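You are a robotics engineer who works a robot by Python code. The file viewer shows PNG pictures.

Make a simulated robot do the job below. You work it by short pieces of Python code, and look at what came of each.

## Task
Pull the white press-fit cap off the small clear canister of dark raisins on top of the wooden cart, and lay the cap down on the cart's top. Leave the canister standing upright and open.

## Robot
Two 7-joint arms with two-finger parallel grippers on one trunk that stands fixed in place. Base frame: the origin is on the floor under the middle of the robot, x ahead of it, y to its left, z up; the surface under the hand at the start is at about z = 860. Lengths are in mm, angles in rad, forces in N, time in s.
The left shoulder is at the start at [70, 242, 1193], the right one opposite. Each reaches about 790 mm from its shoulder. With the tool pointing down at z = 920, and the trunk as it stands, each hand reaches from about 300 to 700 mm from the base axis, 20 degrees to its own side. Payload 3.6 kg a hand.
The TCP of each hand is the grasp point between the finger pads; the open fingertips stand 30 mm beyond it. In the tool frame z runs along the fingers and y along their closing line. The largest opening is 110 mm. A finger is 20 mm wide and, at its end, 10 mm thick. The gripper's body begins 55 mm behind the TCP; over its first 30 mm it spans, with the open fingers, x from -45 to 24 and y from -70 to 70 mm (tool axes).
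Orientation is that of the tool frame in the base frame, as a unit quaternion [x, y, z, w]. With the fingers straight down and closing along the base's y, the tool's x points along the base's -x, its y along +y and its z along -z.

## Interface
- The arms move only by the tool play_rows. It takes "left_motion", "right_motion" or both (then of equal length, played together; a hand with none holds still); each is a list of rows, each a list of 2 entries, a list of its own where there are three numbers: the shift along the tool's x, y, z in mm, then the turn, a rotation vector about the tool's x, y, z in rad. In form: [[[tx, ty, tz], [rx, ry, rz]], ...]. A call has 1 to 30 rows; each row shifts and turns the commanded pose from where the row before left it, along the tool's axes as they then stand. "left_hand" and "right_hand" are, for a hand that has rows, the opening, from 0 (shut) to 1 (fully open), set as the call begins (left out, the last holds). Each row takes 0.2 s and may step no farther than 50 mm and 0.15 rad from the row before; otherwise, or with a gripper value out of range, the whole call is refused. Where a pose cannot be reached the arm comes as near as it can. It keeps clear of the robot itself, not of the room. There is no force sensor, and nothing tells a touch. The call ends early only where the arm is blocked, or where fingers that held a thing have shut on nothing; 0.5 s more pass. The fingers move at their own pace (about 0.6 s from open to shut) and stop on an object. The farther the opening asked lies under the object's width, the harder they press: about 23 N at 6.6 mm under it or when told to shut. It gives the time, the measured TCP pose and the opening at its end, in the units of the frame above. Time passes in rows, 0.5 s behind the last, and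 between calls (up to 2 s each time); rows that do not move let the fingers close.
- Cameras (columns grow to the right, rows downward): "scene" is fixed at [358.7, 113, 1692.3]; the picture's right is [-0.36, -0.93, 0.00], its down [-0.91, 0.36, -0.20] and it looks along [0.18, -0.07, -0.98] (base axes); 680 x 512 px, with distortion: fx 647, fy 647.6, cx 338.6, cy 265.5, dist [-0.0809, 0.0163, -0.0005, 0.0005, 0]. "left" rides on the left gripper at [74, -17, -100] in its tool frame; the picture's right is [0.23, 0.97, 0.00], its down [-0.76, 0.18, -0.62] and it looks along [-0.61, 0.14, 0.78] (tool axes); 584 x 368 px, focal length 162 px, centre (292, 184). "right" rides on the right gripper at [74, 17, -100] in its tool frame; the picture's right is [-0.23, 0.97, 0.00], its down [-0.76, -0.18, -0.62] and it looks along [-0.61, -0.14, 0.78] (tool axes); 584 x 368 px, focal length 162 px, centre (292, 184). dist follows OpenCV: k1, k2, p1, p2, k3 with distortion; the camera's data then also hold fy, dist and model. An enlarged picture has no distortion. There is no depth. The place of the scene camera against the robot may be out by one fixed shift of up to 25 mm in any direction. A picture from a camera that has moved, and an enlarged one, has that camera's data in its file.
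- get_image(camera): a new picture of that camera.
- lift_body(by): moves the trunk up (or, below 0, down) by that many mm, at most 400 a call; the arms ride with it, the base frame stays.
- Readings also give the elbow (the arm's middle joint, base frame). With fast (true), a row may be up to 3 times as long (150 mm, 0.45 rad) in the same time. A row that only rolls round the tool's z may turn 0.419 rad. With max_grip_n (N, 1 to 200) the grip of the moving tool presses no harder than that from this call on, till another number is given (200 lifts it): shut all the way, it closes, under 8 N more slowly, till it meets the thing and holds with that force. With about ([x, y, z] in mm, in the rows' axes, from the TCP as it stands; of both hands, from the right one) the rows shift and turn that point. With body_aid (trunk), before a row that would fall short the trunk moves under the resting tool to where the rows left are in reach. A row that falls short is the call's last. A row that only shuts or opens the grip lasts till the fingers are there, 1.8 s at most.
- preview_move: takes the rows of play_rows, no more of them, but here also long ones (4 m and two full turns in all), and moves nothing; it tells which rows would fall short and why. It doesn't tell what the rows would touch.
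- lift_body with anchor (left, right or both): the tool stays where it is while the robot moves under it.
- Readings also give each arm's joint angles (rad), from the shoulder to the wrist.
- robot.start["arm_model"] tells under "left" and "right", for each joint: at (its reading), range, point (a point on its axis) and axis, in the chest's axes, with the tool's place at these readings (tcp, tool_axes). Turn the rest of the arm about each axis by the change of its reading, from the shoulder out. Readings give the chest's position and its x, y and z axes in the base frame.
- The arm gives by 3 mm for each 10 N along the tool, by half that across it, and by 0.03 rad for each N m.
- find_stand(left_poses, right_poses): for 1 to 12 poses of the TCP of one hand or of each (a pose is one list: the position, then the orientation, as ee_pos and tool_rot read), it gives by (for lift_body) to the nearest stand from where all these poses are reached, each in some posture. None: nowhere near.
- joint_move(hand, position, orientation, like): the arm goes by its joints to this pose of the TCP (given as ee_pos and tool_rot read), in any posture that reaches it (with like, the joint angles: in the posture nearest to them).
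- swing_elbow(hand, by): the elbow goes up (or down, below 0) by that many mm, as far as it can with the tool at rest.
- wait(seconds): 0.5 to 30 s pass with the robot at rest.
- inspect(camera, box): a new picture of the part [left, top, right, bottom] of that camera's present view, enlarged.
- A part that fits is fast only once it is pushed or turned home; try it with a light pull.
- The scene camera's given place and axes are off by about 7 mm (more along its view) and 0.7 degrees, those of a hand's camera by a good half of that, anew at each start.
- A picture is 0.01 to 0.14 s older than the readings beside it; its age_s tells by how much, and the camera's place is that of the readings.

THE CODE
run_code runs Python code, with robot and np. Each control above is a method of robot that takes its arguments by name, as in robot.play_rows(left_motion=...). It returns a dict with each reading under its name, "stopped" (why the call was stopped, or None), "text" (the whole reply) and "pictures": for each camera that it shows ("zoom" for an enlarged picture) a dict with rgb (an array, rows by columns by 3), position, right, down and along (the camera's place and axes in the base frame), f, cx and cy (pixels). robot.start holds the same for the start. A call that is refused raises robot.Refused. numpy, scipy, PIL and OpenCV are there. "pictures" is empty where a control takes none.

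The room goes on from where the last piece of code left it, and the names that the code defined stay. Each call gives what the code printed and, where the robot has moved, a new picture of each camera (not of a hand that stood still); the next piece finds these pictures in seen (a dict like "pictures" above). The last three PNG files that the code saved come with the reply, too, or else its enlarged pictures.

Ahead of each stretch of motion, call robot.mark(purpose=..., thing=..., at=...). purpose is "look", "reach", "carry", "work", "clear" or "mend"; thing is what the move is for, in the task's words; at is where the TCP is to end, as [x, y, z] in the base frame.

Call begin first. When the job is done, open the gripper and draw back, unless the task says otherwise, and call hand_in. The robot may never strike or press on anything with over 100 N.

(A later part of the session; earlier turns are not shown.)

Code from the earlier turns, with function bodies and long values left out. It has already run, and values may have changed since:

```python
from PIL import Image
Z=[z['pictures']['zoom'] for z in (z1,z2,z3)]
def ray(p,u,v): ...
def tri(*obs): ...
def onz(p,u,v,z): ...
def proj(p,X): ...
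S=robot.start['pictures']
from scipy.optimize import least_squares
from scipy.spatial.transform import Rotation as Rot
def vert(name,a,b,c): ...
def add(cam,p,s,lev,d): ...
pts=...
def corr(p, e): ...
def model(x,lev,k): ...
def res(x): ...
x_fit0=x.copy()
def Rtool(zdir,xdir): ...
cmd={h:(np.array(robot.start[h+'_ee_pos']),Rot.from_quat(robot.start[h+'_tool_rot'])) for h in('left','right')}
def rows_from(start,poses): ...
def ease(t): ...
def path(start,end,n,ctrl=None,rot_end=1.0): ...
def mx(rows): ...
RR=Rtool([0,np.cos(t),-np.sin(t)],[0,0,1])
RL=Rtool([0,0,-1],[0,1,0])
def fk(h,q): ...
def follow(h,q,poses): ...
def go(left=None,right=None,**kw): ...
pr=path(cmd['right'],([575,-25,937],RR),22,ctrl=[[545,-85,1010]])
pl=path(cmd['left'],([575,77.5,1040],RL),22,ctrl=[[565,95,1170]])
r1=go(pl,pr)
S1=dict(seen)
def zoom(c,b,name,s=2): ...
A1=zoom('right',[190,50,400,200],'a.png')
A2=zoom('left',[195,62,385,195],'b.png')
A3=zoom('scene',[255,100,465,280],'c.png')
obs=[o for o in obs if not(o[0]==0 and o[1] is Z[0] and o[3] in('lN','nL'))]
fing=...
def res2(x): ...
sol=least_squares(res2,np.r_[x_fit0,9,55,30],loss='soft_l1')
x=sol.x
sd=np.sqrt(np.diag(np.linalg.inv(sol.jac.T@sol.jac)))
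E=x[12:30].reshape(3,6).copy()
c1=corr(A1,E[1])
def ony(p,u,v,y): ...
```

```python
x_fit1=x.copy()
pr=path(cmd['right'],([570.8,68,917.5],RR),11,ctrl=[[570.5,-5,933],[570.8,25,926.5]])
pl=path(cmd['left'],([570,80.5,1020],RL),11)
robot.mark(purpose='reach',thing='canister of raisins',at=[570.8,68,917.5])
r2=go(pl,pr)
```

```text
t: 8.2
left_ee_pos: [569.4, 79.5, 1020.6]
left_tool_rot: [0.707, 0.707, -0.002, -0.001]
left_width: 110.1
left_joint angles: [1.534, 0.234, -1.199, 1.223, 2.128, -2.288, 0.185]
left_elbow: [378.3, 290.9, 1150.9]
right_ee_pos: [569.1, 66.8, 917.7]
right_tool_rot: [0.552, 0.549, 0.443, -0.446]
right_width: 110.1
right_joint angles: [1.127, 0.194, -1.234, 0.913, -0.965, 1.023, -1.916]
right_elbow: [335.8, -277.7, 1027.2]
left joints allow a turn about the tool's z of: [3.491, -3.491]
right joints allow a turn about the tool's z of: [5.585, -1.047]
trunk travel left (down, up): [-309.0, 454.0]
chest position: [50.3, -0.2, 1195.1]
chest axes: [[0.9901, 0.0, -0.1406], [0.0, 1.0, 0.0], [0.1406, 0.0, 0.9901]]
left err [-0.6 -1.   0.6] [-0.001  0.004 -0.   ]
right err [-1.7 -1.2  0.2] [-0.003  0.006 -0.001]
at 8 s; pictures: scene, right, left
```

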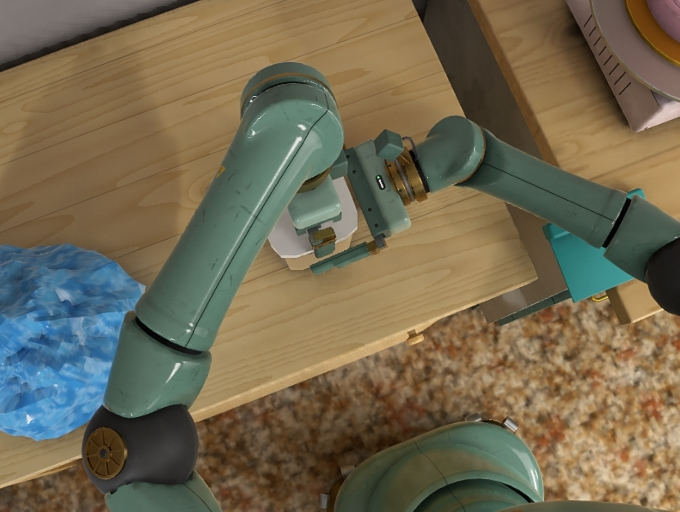

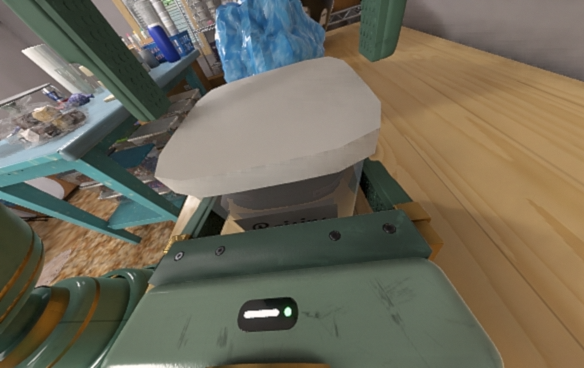

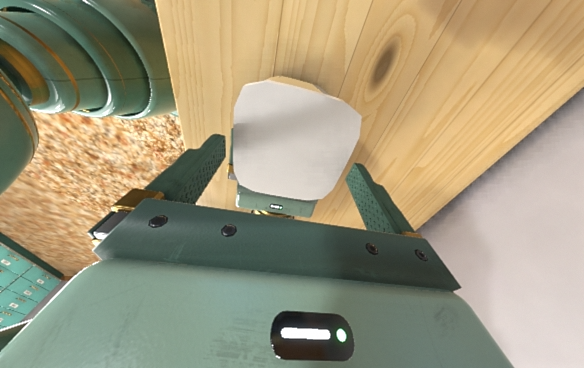

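```python
robot.mark(purpose='reach',thing='canister of raisins',at=[570.8,68,917.5])
r3=go(right=[cmd['right']],right_hand=0.0)
B1=zoom('right',[120,20,430,215],'a.png');B2=zoom('left',[195,68,395,208],'b.png')
```

```text
t: 9.2
left_ee_pos: [569.7, 79.5, 1020.7]
left_tool_rot: [0.707, 0.707, -0.002, -0.001]
left_width: 110.1
left_joint angles: [1.534, 0.234, -1.199, 1.222, 2.128, -2.29, 0.185]
left_elbow: [378.3, 290.9, 1150.9]
right_ee_pos: [568.6, 65.8, 917.4]
right_tool_rot: [0.552, 0.55, 0.443, -0.443]
right_width: 97.2
right_joint angles: [1.127, 0.197, -1.236, 0.918, -0.969, 1.019, -1.915]
right_elbow: [334.1, -274.8, 1029.0]
right joints allow a turn about the tool's z of: [5.585, -1.047]
trunk travel left (down, up): [-309.0, 454.0]
chest position: [50.6, -0.3, 1195.1]
chest axes: [[0.99, 0.0, -0.1408], [0.0001, 1.0, 0.0001], [0.1408, -0.0001, 0.99]]
left err [-0.3 -1.   0.7] [-0.001  0.004 -0.   ]
right err [-2.2 -2.2 -0.1] [-0.007  0.002 -0.002]
at 9 s; pictures: scene, right, a.png, b.png
```

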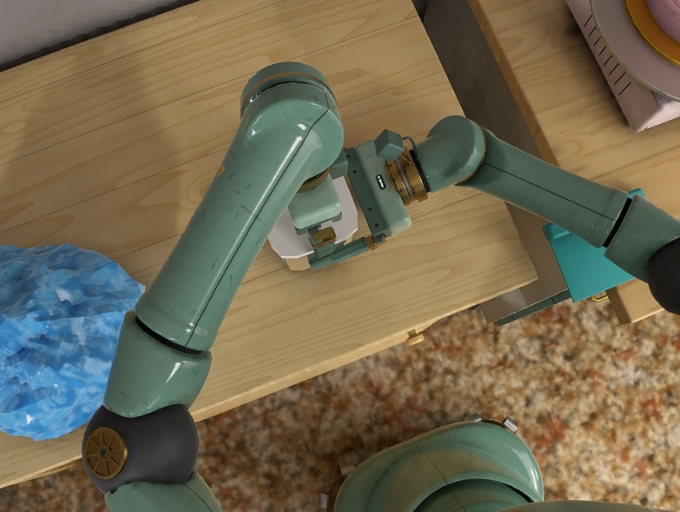

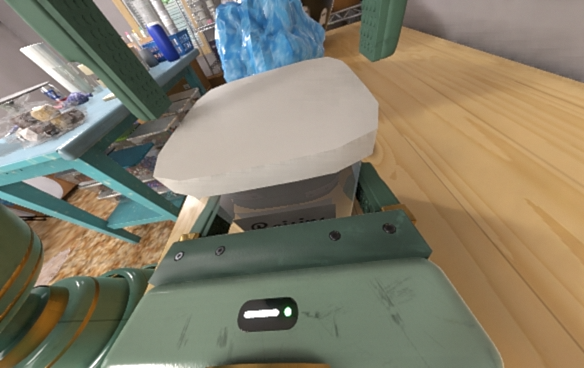

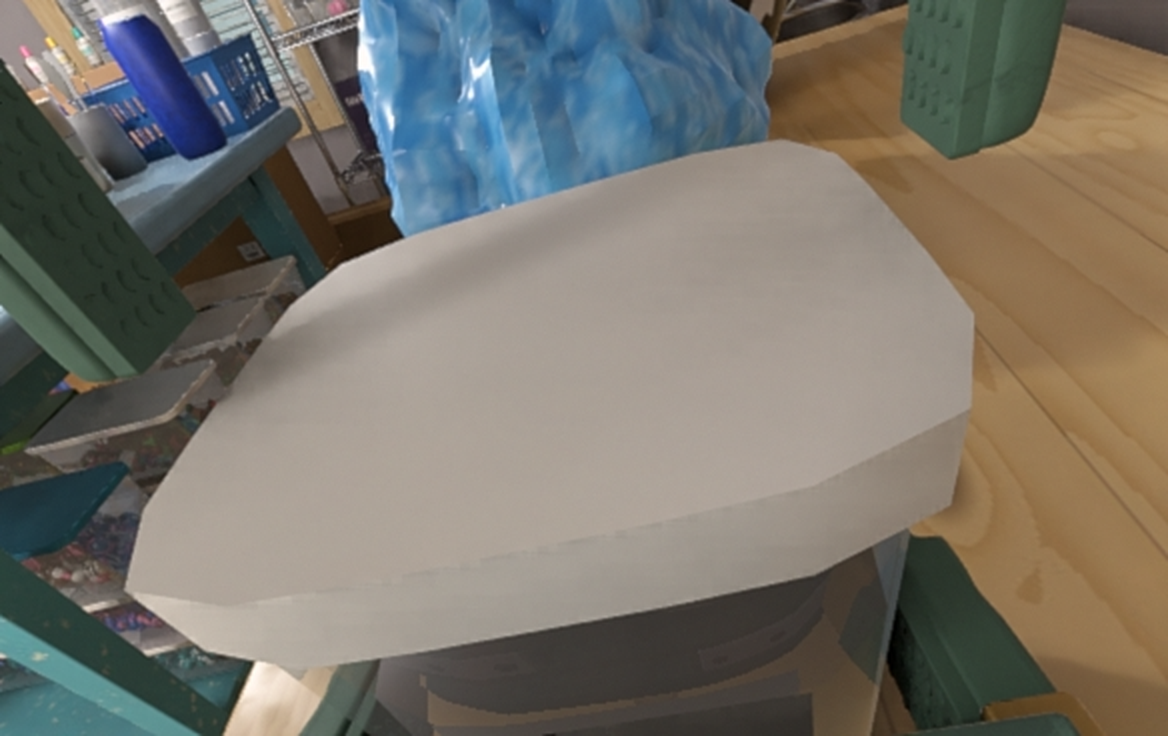

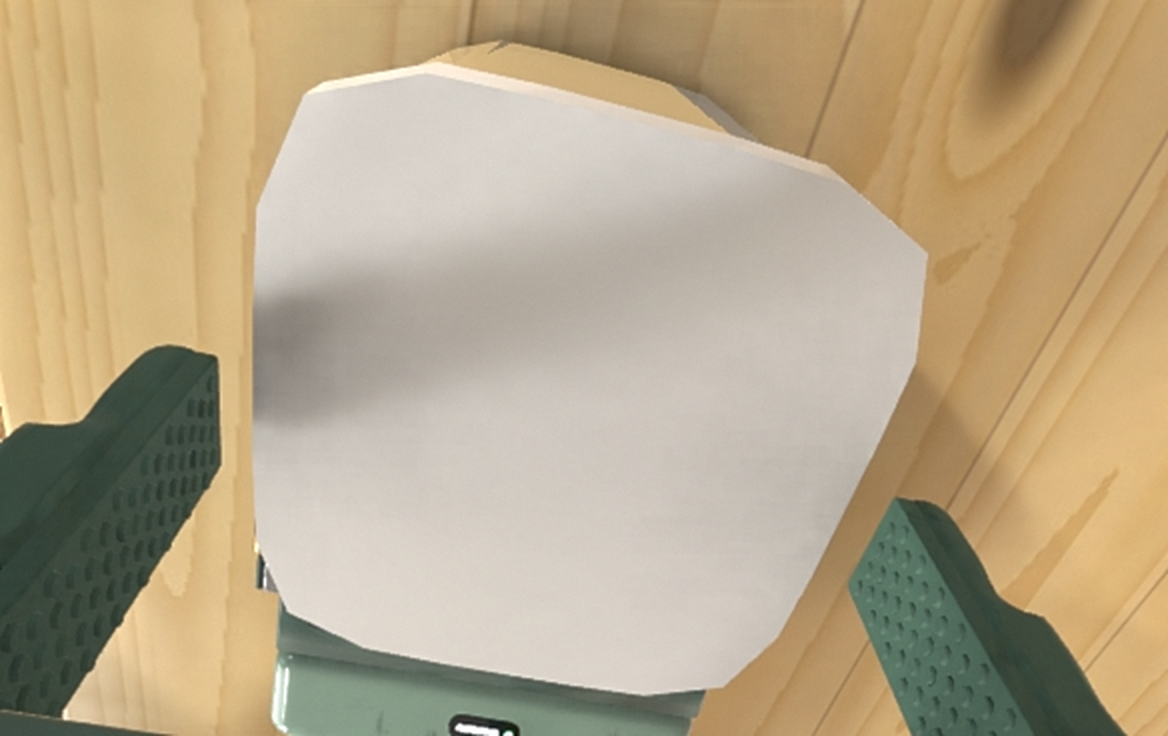

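```python
b1,b2=corr(B1,E[1]),corr(B2,E[2])
def T(a,b): return tri((b1,a[0]/2-.25,a[1]/2-.25),(b2,b[0]/2-.25,b[1]/2-.25))
print('tips',T((194,314),(217,358)),T((138,374),(221,465)),T((901,119),(897,498)),T((951,158),(850,582)))
print('cap cNR',T((125,590),(286,611)),'nR',T((143,513),(256,535)),'cFR',T((969,409),(724,686)),'fR',T((974,315),(778,637)),'fL',T((838,154),(916,365)),'cFL',T((781,140),(927,258)),'cNL',T((341,264),(304,95)))
print('cap bottom',ony(b1,952/2,505/2,34),ony(b1,205/2,650/2,34),ony(b1,815/2,574/2,28))
```

```text
tips (array([514.2,  89.3, 990.7]), [0.3, 0.3]) (array([514.2,  70.7, 990.7]), [0.2, 0.2]) (array([624.5,  89.2, 990.1]), [0.2, 0.2]) (array([624.5,  71. , 990. ]), [0.0, 0.0])
cap cNR (array([523.4,  34.8, 982. ]), [0.6, 0.6]) nR (array([516.9,  50.8, 981.2]), [0.0, 0.0]) cFR (array([614.4,  34.3, 982.2]), [0.0, 0.0]) fR (array([620.6,  49.8, 982.2]), [0.0, 0.0]) fL (array([620.9, 108.8, 982.2]), [0.0, 0.0]) cFL (array([614.5, 124.4, 982.2]), [0.2, 0.2]) cNL (array([523.8, 125.2, 982.3]), [0.3, 0.3])
cap bottom [614.6  34.  970.7] [525.1  34.  970.9] [599.1  28.  970.8]
at 9 s; pictures: none, as the robot has not moved
```

```python
robot.mark(purpose='reach',thing='white cap',at=[569.5,80.3,1001.8])
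r4=go(left=path(cmd['left'],([569.5,80.3,1001.8],RL),4))
r5=go(left=[cmd['left']],left_hand=0.0)
C1=zoom('right',[120,20,430,215],'a.png')
```

```text
t: 10.4
left_ee_pos: [569.2, 79.9, 1002.3]
left_tool_rot: [0.707, 0.707, -0.002, -0.001]
left_width: 110.1
left_joint angles: [1.48, 0.23, -1.168, 1.229, 2.068, -2.285, 0.173]
left_elbow: [374.3, 288.7, 1133.3]
right_ee_pos: [568.4, 66.0, 917.4]
right_tool_rot: [0.552, 0.549, 0.444, -0.444]
right_width: 97.2
right_joint angles: [1.126, 0.197, -1.234, 0.918, -0.967, 1.018, -1.915]
right_elbow: [334.1, -274.8, 1029.0]
left joints allow a turn about the tool's z of: [3.491, -3.491]
trunk travel left (down, up): [-309.0, 454.0]
chest position: [50.4, -0.3, 1195.4]
chest axes: [[0.9901, 0.0, -0.1404], [0.0, 1.0, 0.0001], [0.1404, -0.0001, 0.9901]]
left err [-0.3 -0.4  0.5] [-0.001  0.004  0.   ]
right err [-2.4 -2.  -0.1] [-0.004  0.003 -0.003]
t: 11.3
left_ee_pos: [569.4, 80.2, 1002.3]
left_tool_rot: [0.707, 0.708, -0.002, -0.001]
left_width: 104.9
left_joint angles: [1.48, 0.229, -1.169, 1.227, 2.07, -2.285, 0.175]
left_elbow: [374.3, 288.7, 1133.3]
right_ee_pos: [569.1, 66.4, 917.5]
right_tool_rot: [0.551, 0.55, 0.444, -0.444]
right_width: 97.2
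right_joint angles: [1.126, 0.197, -1.236, 0.918, -0.967, 1.019, -1.916]
right_elbow: [334.1, -274.8, 1029.0]
left joints allow a turn about the tool's z of: [3.491, -3.491]
trunk travel left (down, up): [-309.0, 454.0]
chest position: [50.5, -0.1, 1195.4]
chest axes: [[0.9901, 0.0001, -0.1405], [-0.0001, 1.0, -0.0001], [0.1405, 0.0001, 0.9901]]
left err [-0.1 -0.1  0.5] [-0.001  0.004  0.001]
right err [-1.7 -1.6  0. ] [-0.004  0.001 -0.001]
at 11 s; pictures: scene, left, a.png
```

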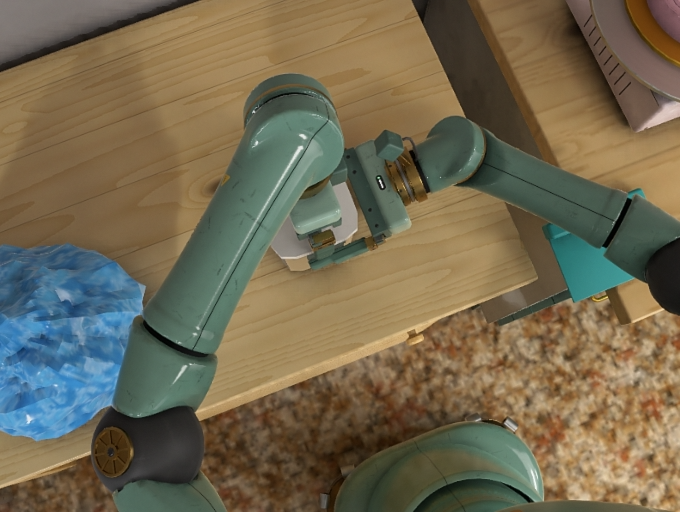

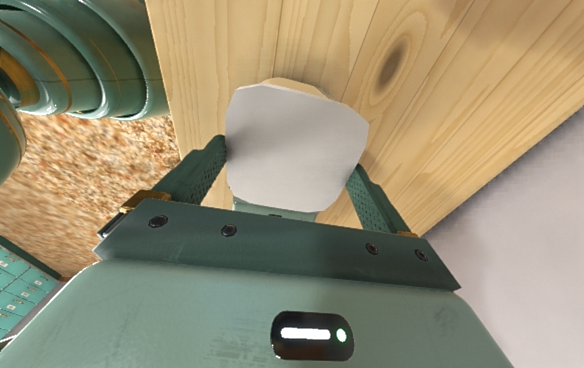

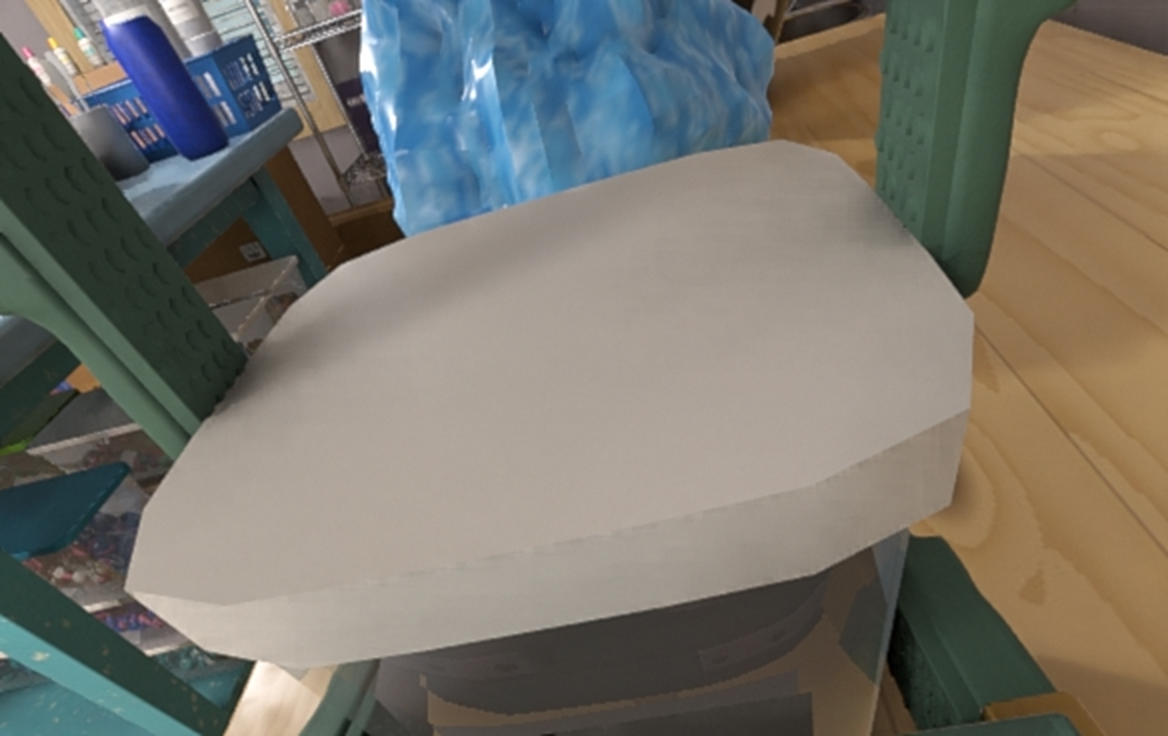

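```python
robot.mark(purpose='work',thing='white cap',at=[569.5,80.3,1042])
r6=go(left=path(cmd['left'],([569.5,80.3,1042],RL),12))
C2=zoom('right',[100,0,440,235],'a.png')
```

```text
t: 14.2
left_ee_pos: [568.7, 79.1, 1041.3]
left_tool_rot: [0.707, 0.708, -0.002, -0.001]
left_width: 104.9
left_joint angles: [1.578, 0.229, -1.196, 1.216, 2.196, -2.34, 0.227]
left_elbow: [377.4, 286.9, 1162.5]
right_ee_pos: [569.5, 67.3, 917.3]
right_tool_rot: [0.551, 0.549, 0.445, -0.445]
right_width: 97.2
right_joint angles: [1.126, 0.194, -1.232, 0.908, -0.965, 1.026, -1.923]
right_elbow: [336.4, -273.0, 1028.3]
left joints allow a turn about the tool's z of: [3.491, -3.491]
trunk travel left (down, up): [-309.0, 454.0]
chest position: [50.3, -0.2, 1195.4]
chest axes: [[0.9901, 0.0, -0.1403], [0.0, 1.0, 0.0], [0.1403, 0.0, 0.9901]]
left err [-0.8 -1.2 -0.7] [-0.001  0.004  0.001]
right err [-1.3 -0.7 -0.2] [-0.001  0.002 -0.002]
at 14 s; pictures: scene, left, a.png
```

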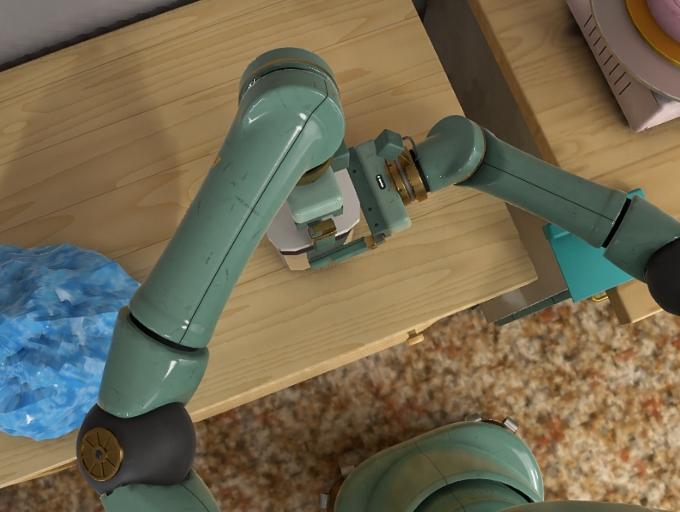

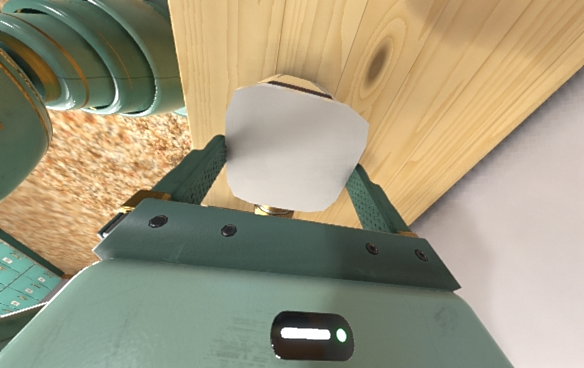

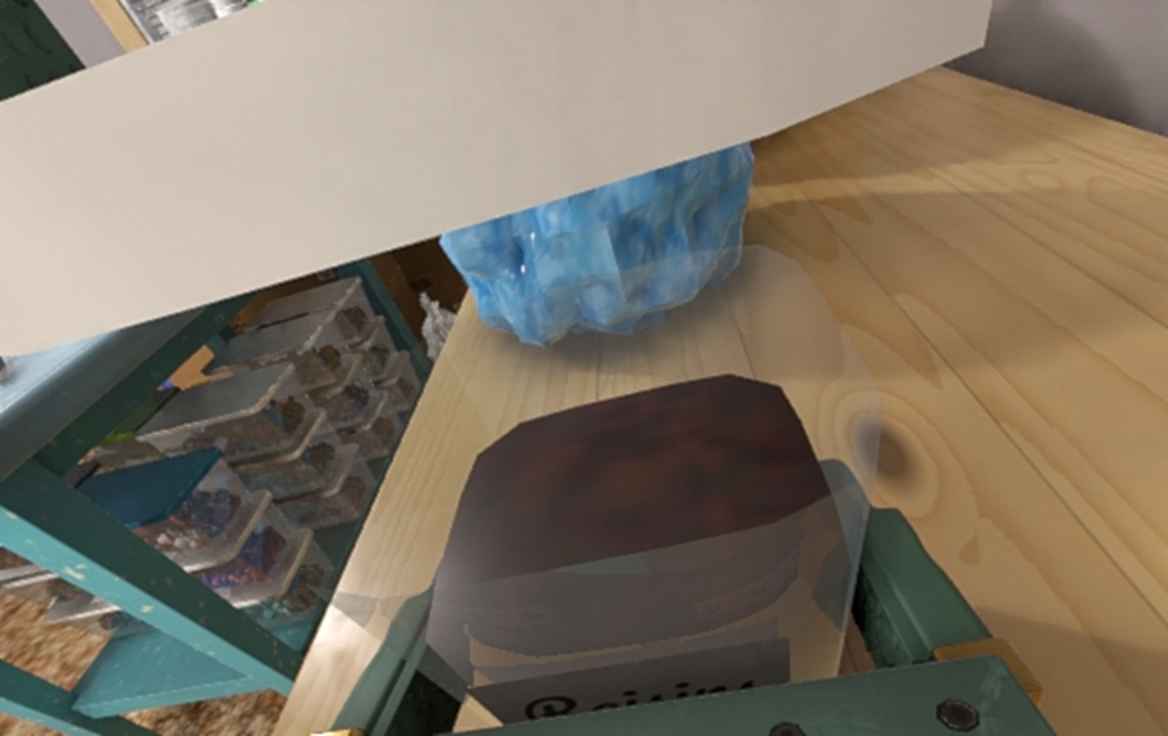

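```python
import cv2
from scipy import ndimage
def bluemask(p):
    h=cv2.cvtColor(p['rgb'],cv2.COLOR_RGB2HSV);m=(h[...,0]>97)&(h[...,0]<115)&(h[...,1]>50)
    m=ndimage.binary_fill_holes(ndimage.binary_closing(m,iterations=2,border_value=0))
    occ=(h[...,0]>55)&(h[...,0]<=97)|(h[...,2]<50)
    return m,occ
views=[corr(seen['scene'],E[0]),corr(S['right'],E[1]),corr(S['left'],E[2]),corr(S1['right'],E[1])]
G=np.stack(np.meshgrid(np.arange(400,750,5),np.arange(240,650,5),np.arange(860,1200,5),indexing='ij'),-1).reshape(-1,3).astype(float)
keep=np.ones(len(G),bool);cnt=np.zeros(len(G))
for i,p in enumerate(views):
    m,occ=bluemask(p)
    if i==3: occ[58:190,220:330]=True
    uv=proj(p,G).round().astype(int);H,W=m.shape
    ins=(uv[0]>=3)&(uv[0]<W-3)&(uv[1]>=3)&(uv[1]<H-3)
    u,v=np.clip(uv[0],0,W-1),np.clip(uv[1],0,H-1)
    keep&=~ins|m[v,u]|occ[v,u];cnt+=ins&m[v,u]
Bl=G[keep&(cnt>=2)]
for z in range(870,1200,30):
    s=Bl[Bl[:,2]==z]
    if len(s): print(z,s.min(0)[:2],s.max(0)[:2])
print('edge',[onz(corr(seen['left'],E[2]),u,v,859) for u,v in[(169,5),(189,140)]],[onz(views[0],u,v,859) for u,v in[(202,418),(300,378)]])
for tgt in([480,192],[475,185],[500,195]):
    P=np.array([*tgt,890.]);q,e=follow('left',np.array(r6['left_joint angles']),path(cmd['left'],(P,RL),10))[-1];J=fk('left',q)[2]
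    cam=P+RL.apply([74,-17,-100])
    print(tgt,'cam',np.linalg.norm(Bl-cam,axis=1).min().round(),'forearm',min(np.linalg.norm(Bl-(J[3]*s+J[5]*(1-s)),axis=1).min() for s in np.linspace(0,1,11)).round(),J[3].round())
# table height from the knot
K1=zoom('left',[340,20,420,110],'b.png')
print(tri((corr(C2,E[1]),884/2,447/2),(corr(A1,E[1]),827/2,357/2),(corr(Z[0],E[0]),68,172),(corr(Z[2],E[2]),456,277),(corr(seen['left'],E[2]),376.5,65)))
```

```text
870 [440. 320.] [700. 645.]
900 [435. 305.] [665. 635.]
930 [430. 295.] [665. 600.]
960 [430. 285.] [645. 570.]
990 [425. 280.] [620. 535.]
1020 [475. 275.] [600. 505.]
1050 [455. 285.] [570. 430.]
1080 [420. 285.] [545. 415.]
1110 [415. 285.] [515. 405.]
1140 [415. 285.] [490. 380.]
1170 [410. 285.] [460. 345.]
edge [array([402.4, 159.8, 859. ]), array([398.7, -10.7, 859. ])] [array([392.1, 289.9, 859. ]), array([394.8, 157.8, 859. ])]
[480, 192] cam 22.0 forearm 56.0 [ 294.  412. 1055.]
[475, 185] cam 28.0 forearm 60.0 [ 295.  410. 1055.]
[500, 195] cam 16.0 forearm 48.0 [ 300.  403. 1056.]
(array([666.7, 162.9, 862.8]), [2.2, 1.8, 1.0, 0.6, 0.5])
at 14 s; pictures: b.png
```

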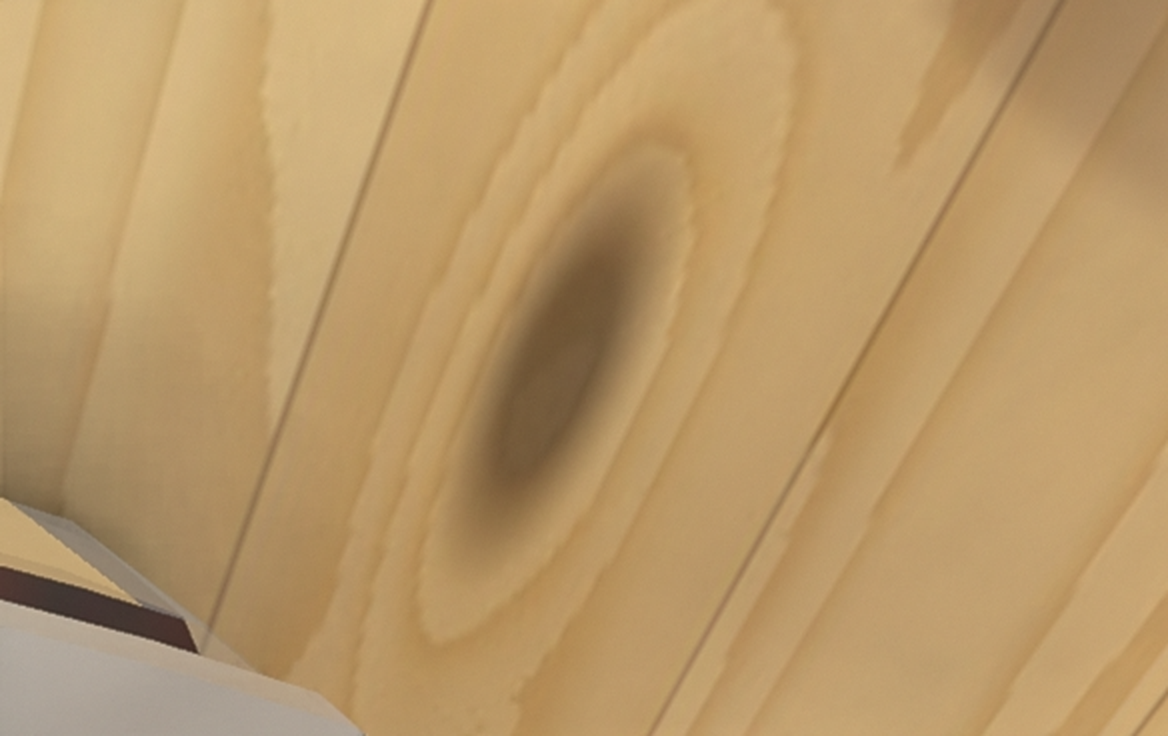

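```python
Rn=robot.get_image(camera='right')['pictures']['right']
views=[corr(seen['scene'],E[0]),corr(r5['pictures']['scene'],E[0]) if 'scene' in r5['pictures'] else corr(S1['scene'],E[0]),corr(S['right'],E[1]),corr(S['left'],E[2]),corr(S1['right'],E[1])]
keep=np.ones(len(G),bool);tiles=[]
for i,p in enumerate(views):
    m,_=bluemask(p);lab,n=ndimage.label(ndimage.binary_opening(m,iterations=2))
    seed=[(50,330),(50,330),(540,70),(335,155),(275,35)][i];m=lab==lab[seed[1],seed[0]]
    P=np.argwhere(m)[:,::-1].astype(np.int32)
    if i==4: P=np.vstack([P,[[235,120],[320,110]]]).astype(np.int32)
    if i<2: P=np.vstack([P,[[145,285],[155,340],[135,400],[90,435]]]).astype(np.int32)
    m=cv2.fillConvexPoly(np.zeros(m.shape,np.uint8),cv2.convexHull(P),1)>0
    uv=proj(p,G).round().astype(int);H,W=m.shape
    ins=(uv[0]>=3)&(uv[0]<W-3)&(uv[1]>=3)&(uv[1]<H-3)
    u,v=np.clip(uv[0],0,W-1),np.clip(uv[1],0,H-1)
    keep&=(~ins|m[v,u]) if i!=4 else (m[np.maximum(v,4),u]&(uv[1]>-10))
    im=p['rgb'].copy();cv2.polylines(im,[cv2.convexHull(P)],True,(255,0,0));tiles.append(cv2.resize(im,(584,368)))
Image.fromarray(np.vstack([np.hstack(tiles[1:3]),np.hstack(tiles[3:5])])).save('a.png')
Bl=G[keep]
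for z in range(870,1200,30):
    s=Bl[Bl[:,2]==z]
    if len(s): print(z,s.min(0)[:2],s.max(0)[:2])
RL2=Rot.from_rotvec([0,0,np.radians(45)])*RL
for tgt in([485,190],[482,185]):
    P=np.array([*tgt,890.]);q,e=follow('left',np.array(r6['left_joint angles']),path(cmd['left'],(P,RL2),10))[-1];J=fk('left',q)[2]
    print(tgt,'cam',np.linalg.norm(Bl-(P+RL2.apply([74,-17,-100])),axis=1).min().round(),'rail end',np.linalg.norm(Bl-(P+RL2.apply([0,85,-60])),axis=1).min().round(),'forearm',min(np.linalg.norm(Bl-(J[3]*s+J[5]*(1-s)),axis=1).min() for s in np.linspace(0,1,11)).round(),J[3].round())
# plane sweep for the table height
def samp(p,X):
    uv=proj(p,X);g=cv2.cvtColor(p['rgb'],cv2.COLOR_RGB2GRAY).astype(float);return ndimage.map_coordinates(np.log(g+1),[uv[1],uv[0]],order=1)
Ks=robot.inspect(camera='scene',box=[140,130,260,230])['pictures']['zoom']
gx,gy=np.meshgrid(np.arange(642,695,0.5),np.arange(135,180,0.5))
for nm,pa,pb in(('A1',corr(K1,E[2]),corr(A1,E[1])),('Z2',corr(K1,E[2]),corr(Z[4],E[2])),('sc',corr(Z[0],E[0]),corr(A1,E[1]))):
    o=[]
    for z in np.arange(850,872,1.):
        X=np.c_[gx.ravel(),gy.ravel(),np.full(gx.size,z)]
        a,b=[samp(p,X).reshape(gx.shape) for p in(pa,pb)]
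        o.append((np.corrcoef(a.ravel(),b.ravel())[0,1],z))
    print(nm,max(o))
```

```text
870 [440. 320.] [680. 645.]
900 [430. 300.] [675. 630.]
930 [425. 295.] [665. 600.]
960 [430. 285.] [650. 565.]
990 [445. 280.] [625. 535.]
1020 [470. 275.] [600. 505.]
1050 [515. 355.] [530. 470.]
[485, 190] cam 84.0 rail end 38.0 forearm 88.0 [ 303.  415. 1078.]
[482, 185] cam 90.0 rail end 42.0 forearm 92.0 [ 305.  414. 1078.]
A1 (np.float64(0.9743475503320221), np.float64(862.0))
Z2 (np.float64(0.9797798051989071), np.float64(859.0))
sc (np.float64(0.9899771807348376), np.float64(860.0))
at 14 s; pictures: a.png
```

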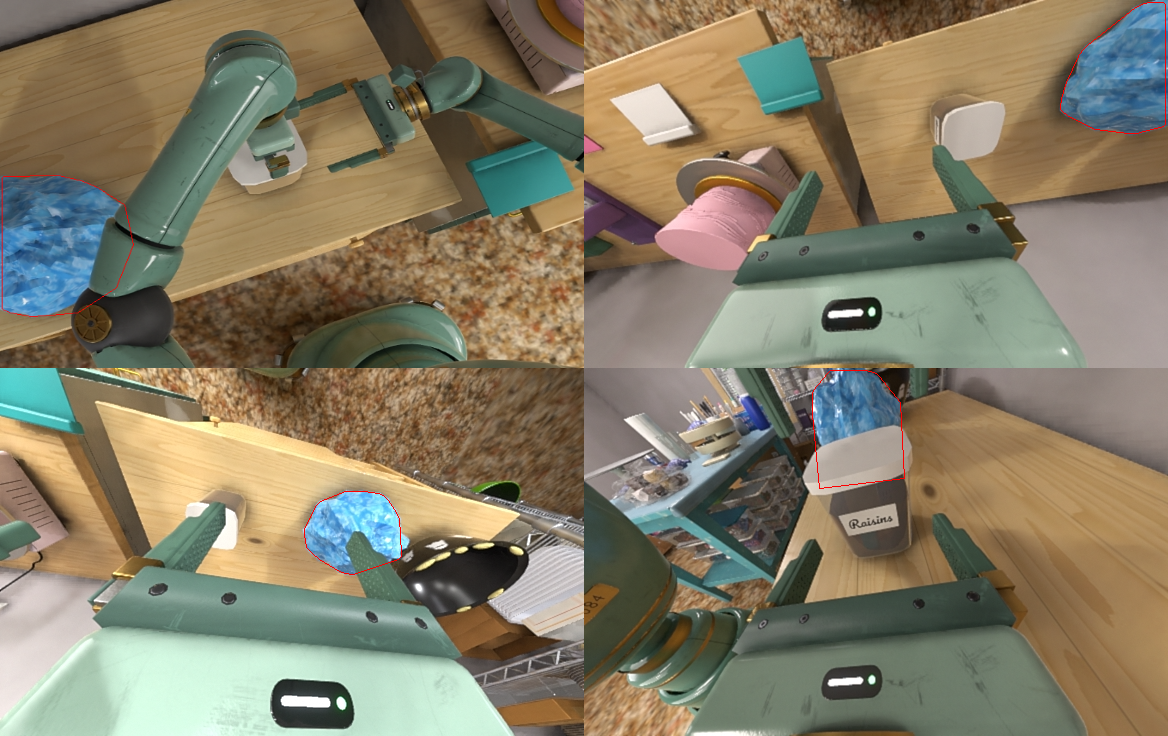

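```python
pl=path(cmd['left'],([484,190,890.6],RL2),20,ctrl=[[520,145,1050],[474,203,1052],[484,190,1010],[484,190,925]],rot_end=0.6)
names=['nL','nR','cNR','rN','rF','cFR','fR','fL','cFL','lF','lN','cNL']
def outline(a,b,c):
    V=np.array([vert(k,a,b,c) for k in names]);return np.vstack([np.linspace(V[i],V[(i+1)%12],12) for i in range(12)])
can=np.vstack([np.c_[outline(50,29,44)+[569.5,80],np.full(144,z)] for z in range(860,982,4)])
from scipy.spatial import cKDTree
tr=cKDTree(can);tb=cKDTree(Bl);capo=np.c_[outline(52,30,46),np.full(144,32)]
body=np.array([[a,b,-55] for a in(-45,24) for b in np.linspace(-85,85,18)])
print([(round(tr.query(P+R.apply(capo))[0].min()),round(tr.query(P+R.apply(body))[0].min()),round(tb.query(P+R.apply(np.vstack([body,[[74,-17,-100]]])))[0].min())) for P,R in pl])
rows=rows_from(cmd['left'],pl);print(mx(rows));pv=robot.preview_move(left_motion=rows)['text'];print(pv)
if 'every row' in pv and min(tr.query(P+R.apply(np.vstack([capo,body])))[0].min() for P,R in pl)>14:
    robot.mark(purpose='carry',thing='white cap',at=[484,190,890.6])
    r7=go(left=pl)
    D1=zoom('left',[195,60,395,225],'b.png');D2=zoom('right',[170,70,300,180],'a.png')
```

```text
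[(30, 117, 169), (31, 118, 165), (32, 119, 159), (33, 120, 153), (33, 120, 146), (33, 120, 126), (30, 117, 102), (24, 111, 80), (17, 103, 60), (17, 91, 43), (21, 77, 27), (24, 61, 14), (24, 46, 13), (25, 35, 13), (24, 31, 14), (24, 31, 18), (24, 31, 20), (24, 31, 22), (24, 31, 23), (24, 31, 23)]
(np.float64(19.459721266716485), np.float64(0.10163800133790064))
every row is in reach
t: 18.4
left_ee_pos: [483.4, 189.2, 891.2]
left_tool_rot: [0.385, 0.923, -0.001, -0.002]
left_width: 104.9
left_joint angles: [1.269, 0.691, -1.326, 1.745, 1.859, -1.93, 0.845]
left_elbow: [309.0, 421.1, 1088.2]
right_ee_pos: [569.4, 67.1, 917.2]
right_tool_rot: [0.55, 0.548, 0.445, -0.445]
right_width: 97.2
right_joint angles: [1.126, 0.192, -1.232, 0.908, -0.965, 1.026, -1.925]
right_elbow: [333.9, -273.7, 1030.1]
left joints allow a turn about the tool's z of: [4.189, -2.269]
trunk travel left (down, up): [-309.0, 454.0]
chest position: [50.2, -0.2, 1195.5]
chest axes: [[0.9901, 0.0, -0.1402], [0.0, 1.0, 0.0], [0.1402, 0.0, 0.9901]]
left err [-0.6 -0.8  0.6] [-0.     0.004 -0.005]
right err [-1.4 -0.9 -0.3] [ 0.001  0.002 -0.002]
at 18 s; pictures: scene, left, b.png, a.png
```

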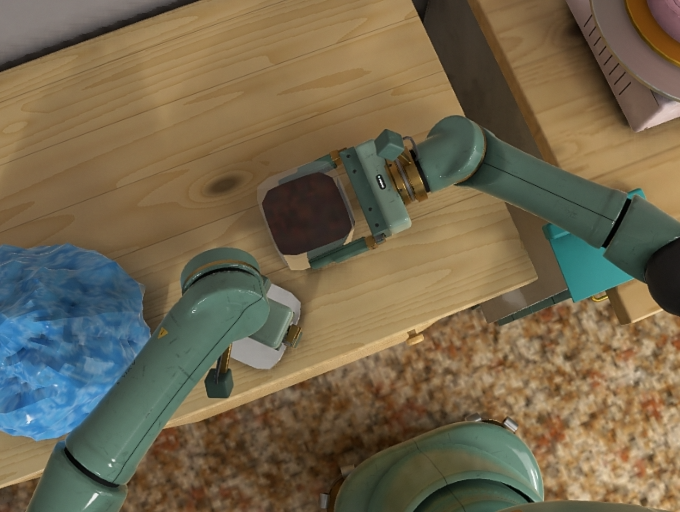

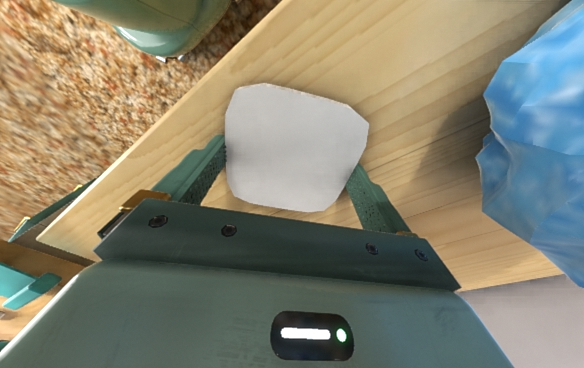

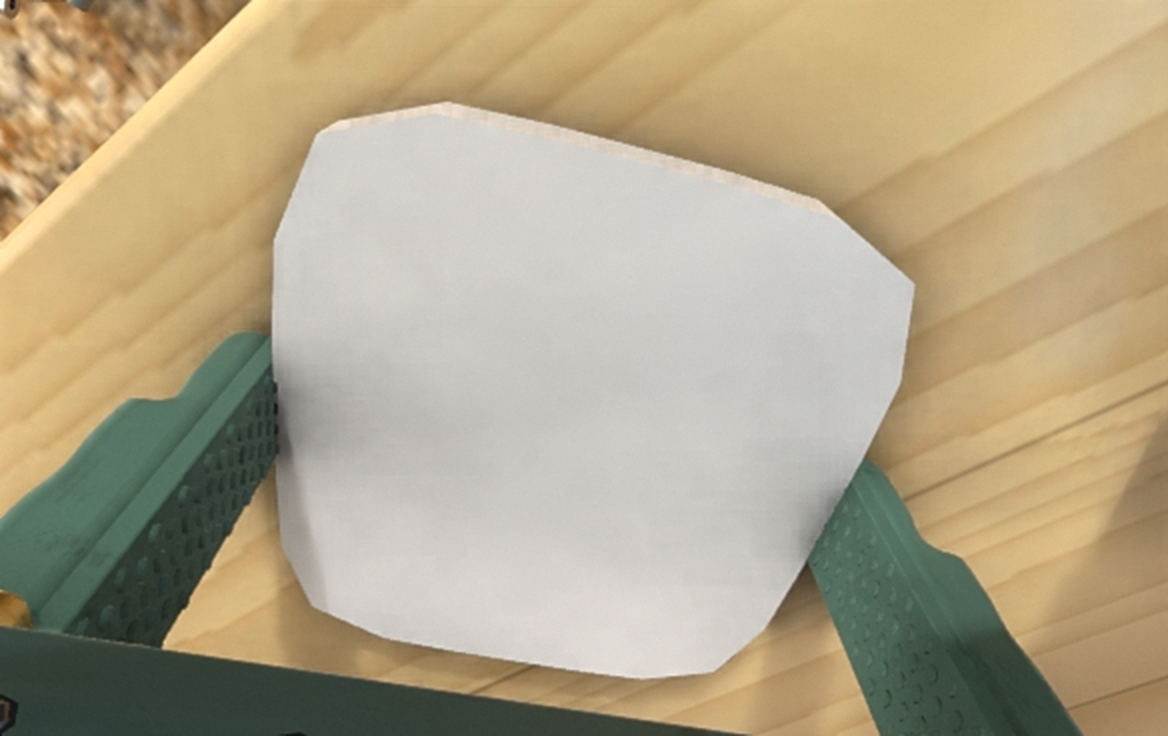

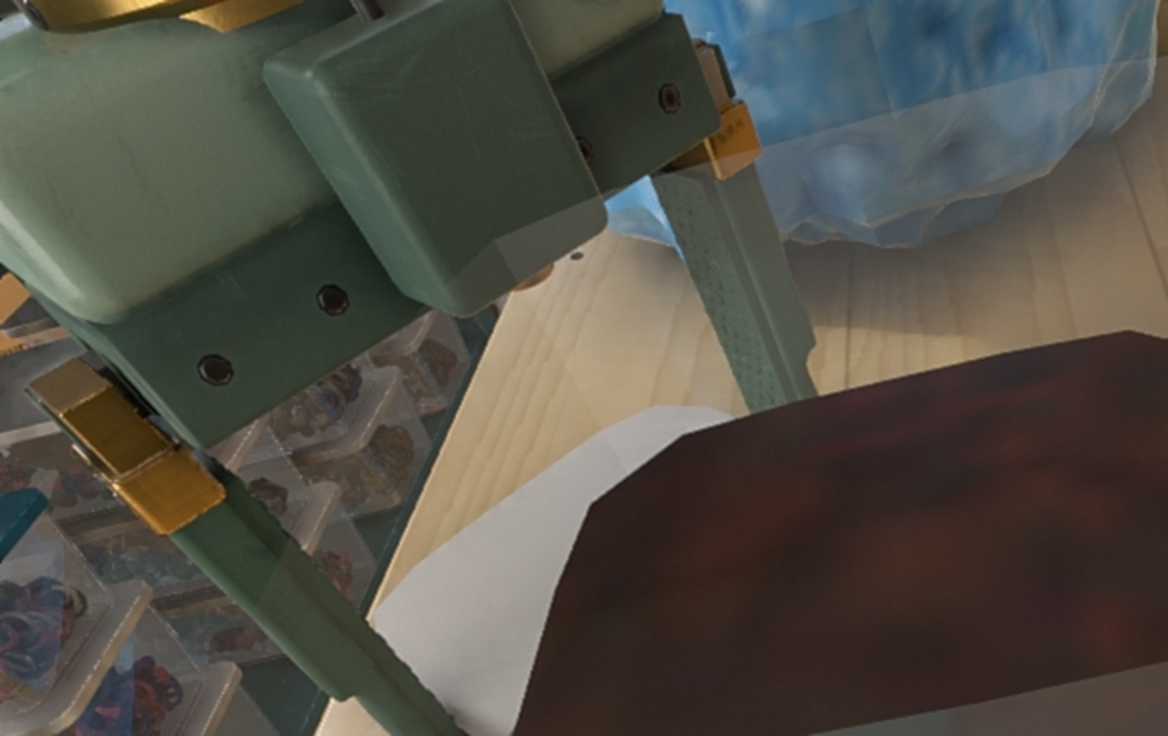

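```python
pa=corr(robot.inspect(camera='left',box=[200,0,460,164])['pictures']['zoom'],E[2])
pb=corr(S1['left'],E[2]);pc=corr(robot.inspect(camera='scene',box=[140,300,340,440])['pictures']['zoom'],E[0])
gx,gy=np.meshgrid(np.arange(385,412,0.5),np.arange(195,240,0.5))
for nm,p in(('now',corr(seen['left'],E[2])),):
    for z in(856,858,860,862,864): print(z,[onz(corr(D1,E[2]),u/2,v/2,z)[:2] for u,v in[(0,244),(250,0)]])
def edge(p,z,ys):
    out=[]
    for y in ys:
        xs=np.arange(380,420,0.25);sd=[]
        g=np.array([samp(p,np.c_[xs,np.full(len(xs),yy),np.full(len(xs),z)]) for yy in np.arange(y-15,y+15,1.)]).mean(0)
        out.append(float(xs[np.argmax(np.gradient(ndimage.gaussian_filter1d(g,3)))]))
    return out
for z in(856,860,864):
    print(z,'now',edge(corr(seen['left'],E[2]),z,[120,150,180,210]),'high',edge(pb,z,[60,90,120,150]),'right',edge(corr(Rn,E[1]),z,[150,180,210,250]))
```

```text
856 [array([402.5, 127.6]), array([402.2, 188.5])]
858 [array([402.9, 129.1]), array([402.6, 189.1])]
860 [array([403.2, 130.7]), array([402.9, 189.7])]
862 [array([403.5, 132.2]), array([403.2, 190.3])]
864 [array([403.9, 133.7]), array([403.6, 190.9])]
856 now [402.0, 402.0, 402.0, 401.75] high [399.75, 399.75, 399.5, 399.5] right [396.5, 396.25, 396.0, 395.5]
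860 now [402.75, 402.75, 402.75, 402.5] high [402.0, 402.0, 402.0, 402.0] right [401.25, 401.0, 400.75, 400.25]
864 now [403.5, 403.5, 403.5, 403.25] high [404.25, 404.25, 404.25, 404.5] right [406.0, 405.75, 405.5, 405.0]
at 18 s; pictures: 048_zoom.png, 049_zoom.png
```

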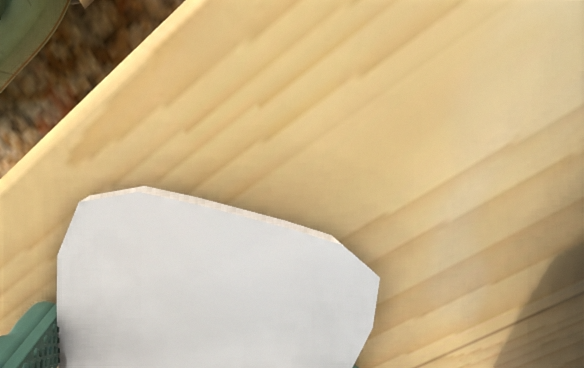

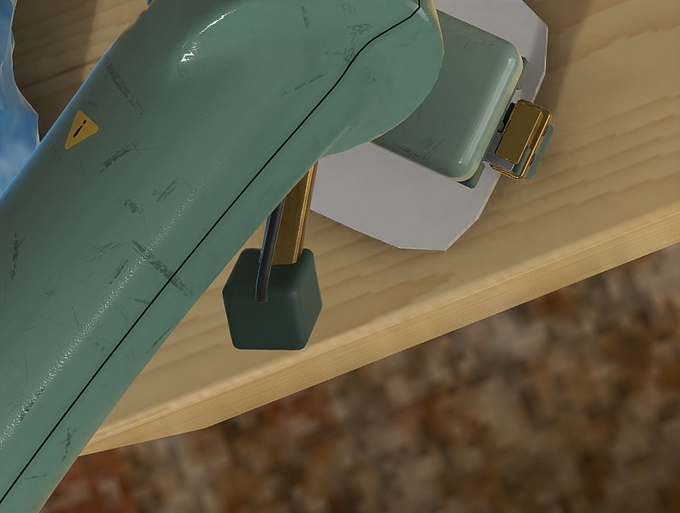

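```python
pl=path(cmd['left'],([465,190,1070],RL2),12,ctrl=[[484,190,960],[484,190,1010]])
pr=path(cmd['right'],([568,-55,985],RR),12,ctrl=[[570.8,15,929],[570.8,-45,940]])
pv=robot.preview_move(left_motion=rows_from(cmd['left'],pl),right_motion=rows_from(cmd['right'],pr))['text'];print(pv)
if 'every row' in pv:
    robot.mark(purpose='clear',thing='white cap and canister of raisins',at=[465,190,1070])
    r8=go([cmd['left']],[cmd['right']],left_hand=1.0,right_hand=1.0)
    if r8['left_width']>109 and r8['right_width']>108:
        r9=go(pl,pr)
        F1=zoom('scene',[170,150,400,400],'a.png');F2=zoom('right',[170,50,400,210],'b.png')
```

```text
every row is in reach
t: 19.0
left_ee_pos: [482.7, 190.4, 891.4]
left_tool_rot: [0.385, 0.923, -0.002, -0.002]
left_width: 110.1
left_joint angles: [1.265, 0.693, -1.325, 1.745, 1.857, -1.927, 0.841]
left_elbow: [304.2, 419.8, 1088.1]
right_ee_pos: [569.8, 66.2, 918.2]
right_tool_rot: [0.55, 0.549, 0.444, -0.446]
right_width: 110.0
right_joint angles: [1.126, 0.194, -1.232, 0.911, -0.965, 1.025, -1.922]
right_elbow: [335.0, -276.4, 1029.2]
left joints allow a turn about the tool's z of: [4.189, -2.269]
right joints allow a turn about the tool's z of: [5.585, -1.047]
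trunk travel left (down, up): [-309.0, 454.0]
chest position: [50.2, -0.1, 1195.4]
chest axes: [[0.9901, 0.0001, -0.1402], [-0.0001, 1.0, 0.0], [0.1402, 0.0001, 0.9901]]
left err [-1.3  0.4  0.8] [-0.002  0.005 -0.005]
right err [-1.  -1.8  0.7] [0.    0.003 0.001]
t: 21.9
left_ee_pos: [463.3, 191.7, 1069.7]
left_tool_rot: [0.385, 0.923, -0.002, -0.002]
left_width: 110.1
left_joint angles: [1.749, 0.752, -1.401, 1.873, 2.424, -2.178, 1.105]
left_elbow: [315.6, 431.9, 1206.8]
right_ee_pos: [566.4, -56.0, 984.0]
right_tool_rot: [0.551, 0.548, 0.445, -0.445]
right_width: 110.0
right_joint angles: [1.194, 0.562, -1.22, 1.232, -0.922, 1.117, -1.833]
right_elbow: [317.7, -382.6, 1064.4]
left joints allow a turn about the tool's z of: [4.538, -2.618]
right joints allow a turn about the tool's z of: [5.585, -1.222]
trunk travel left (down, up): [-309.0, 454.0]
chest position: [50.2, -0.2, 1195.2]
chest axes: [[0.9901, 0.0, -0.1403], [0.0, 1.0, 0.0], [0.1403, 0.0, 0.9901]]
left err [-1.7  1.7 -0.3] [-0.002  0.005 -0.005]
right err [-1.6 -1.  -1. ] [ 0.     0.003 -0.003]
at 22 s; pictures: scene, right, left, a.png, b.png
```

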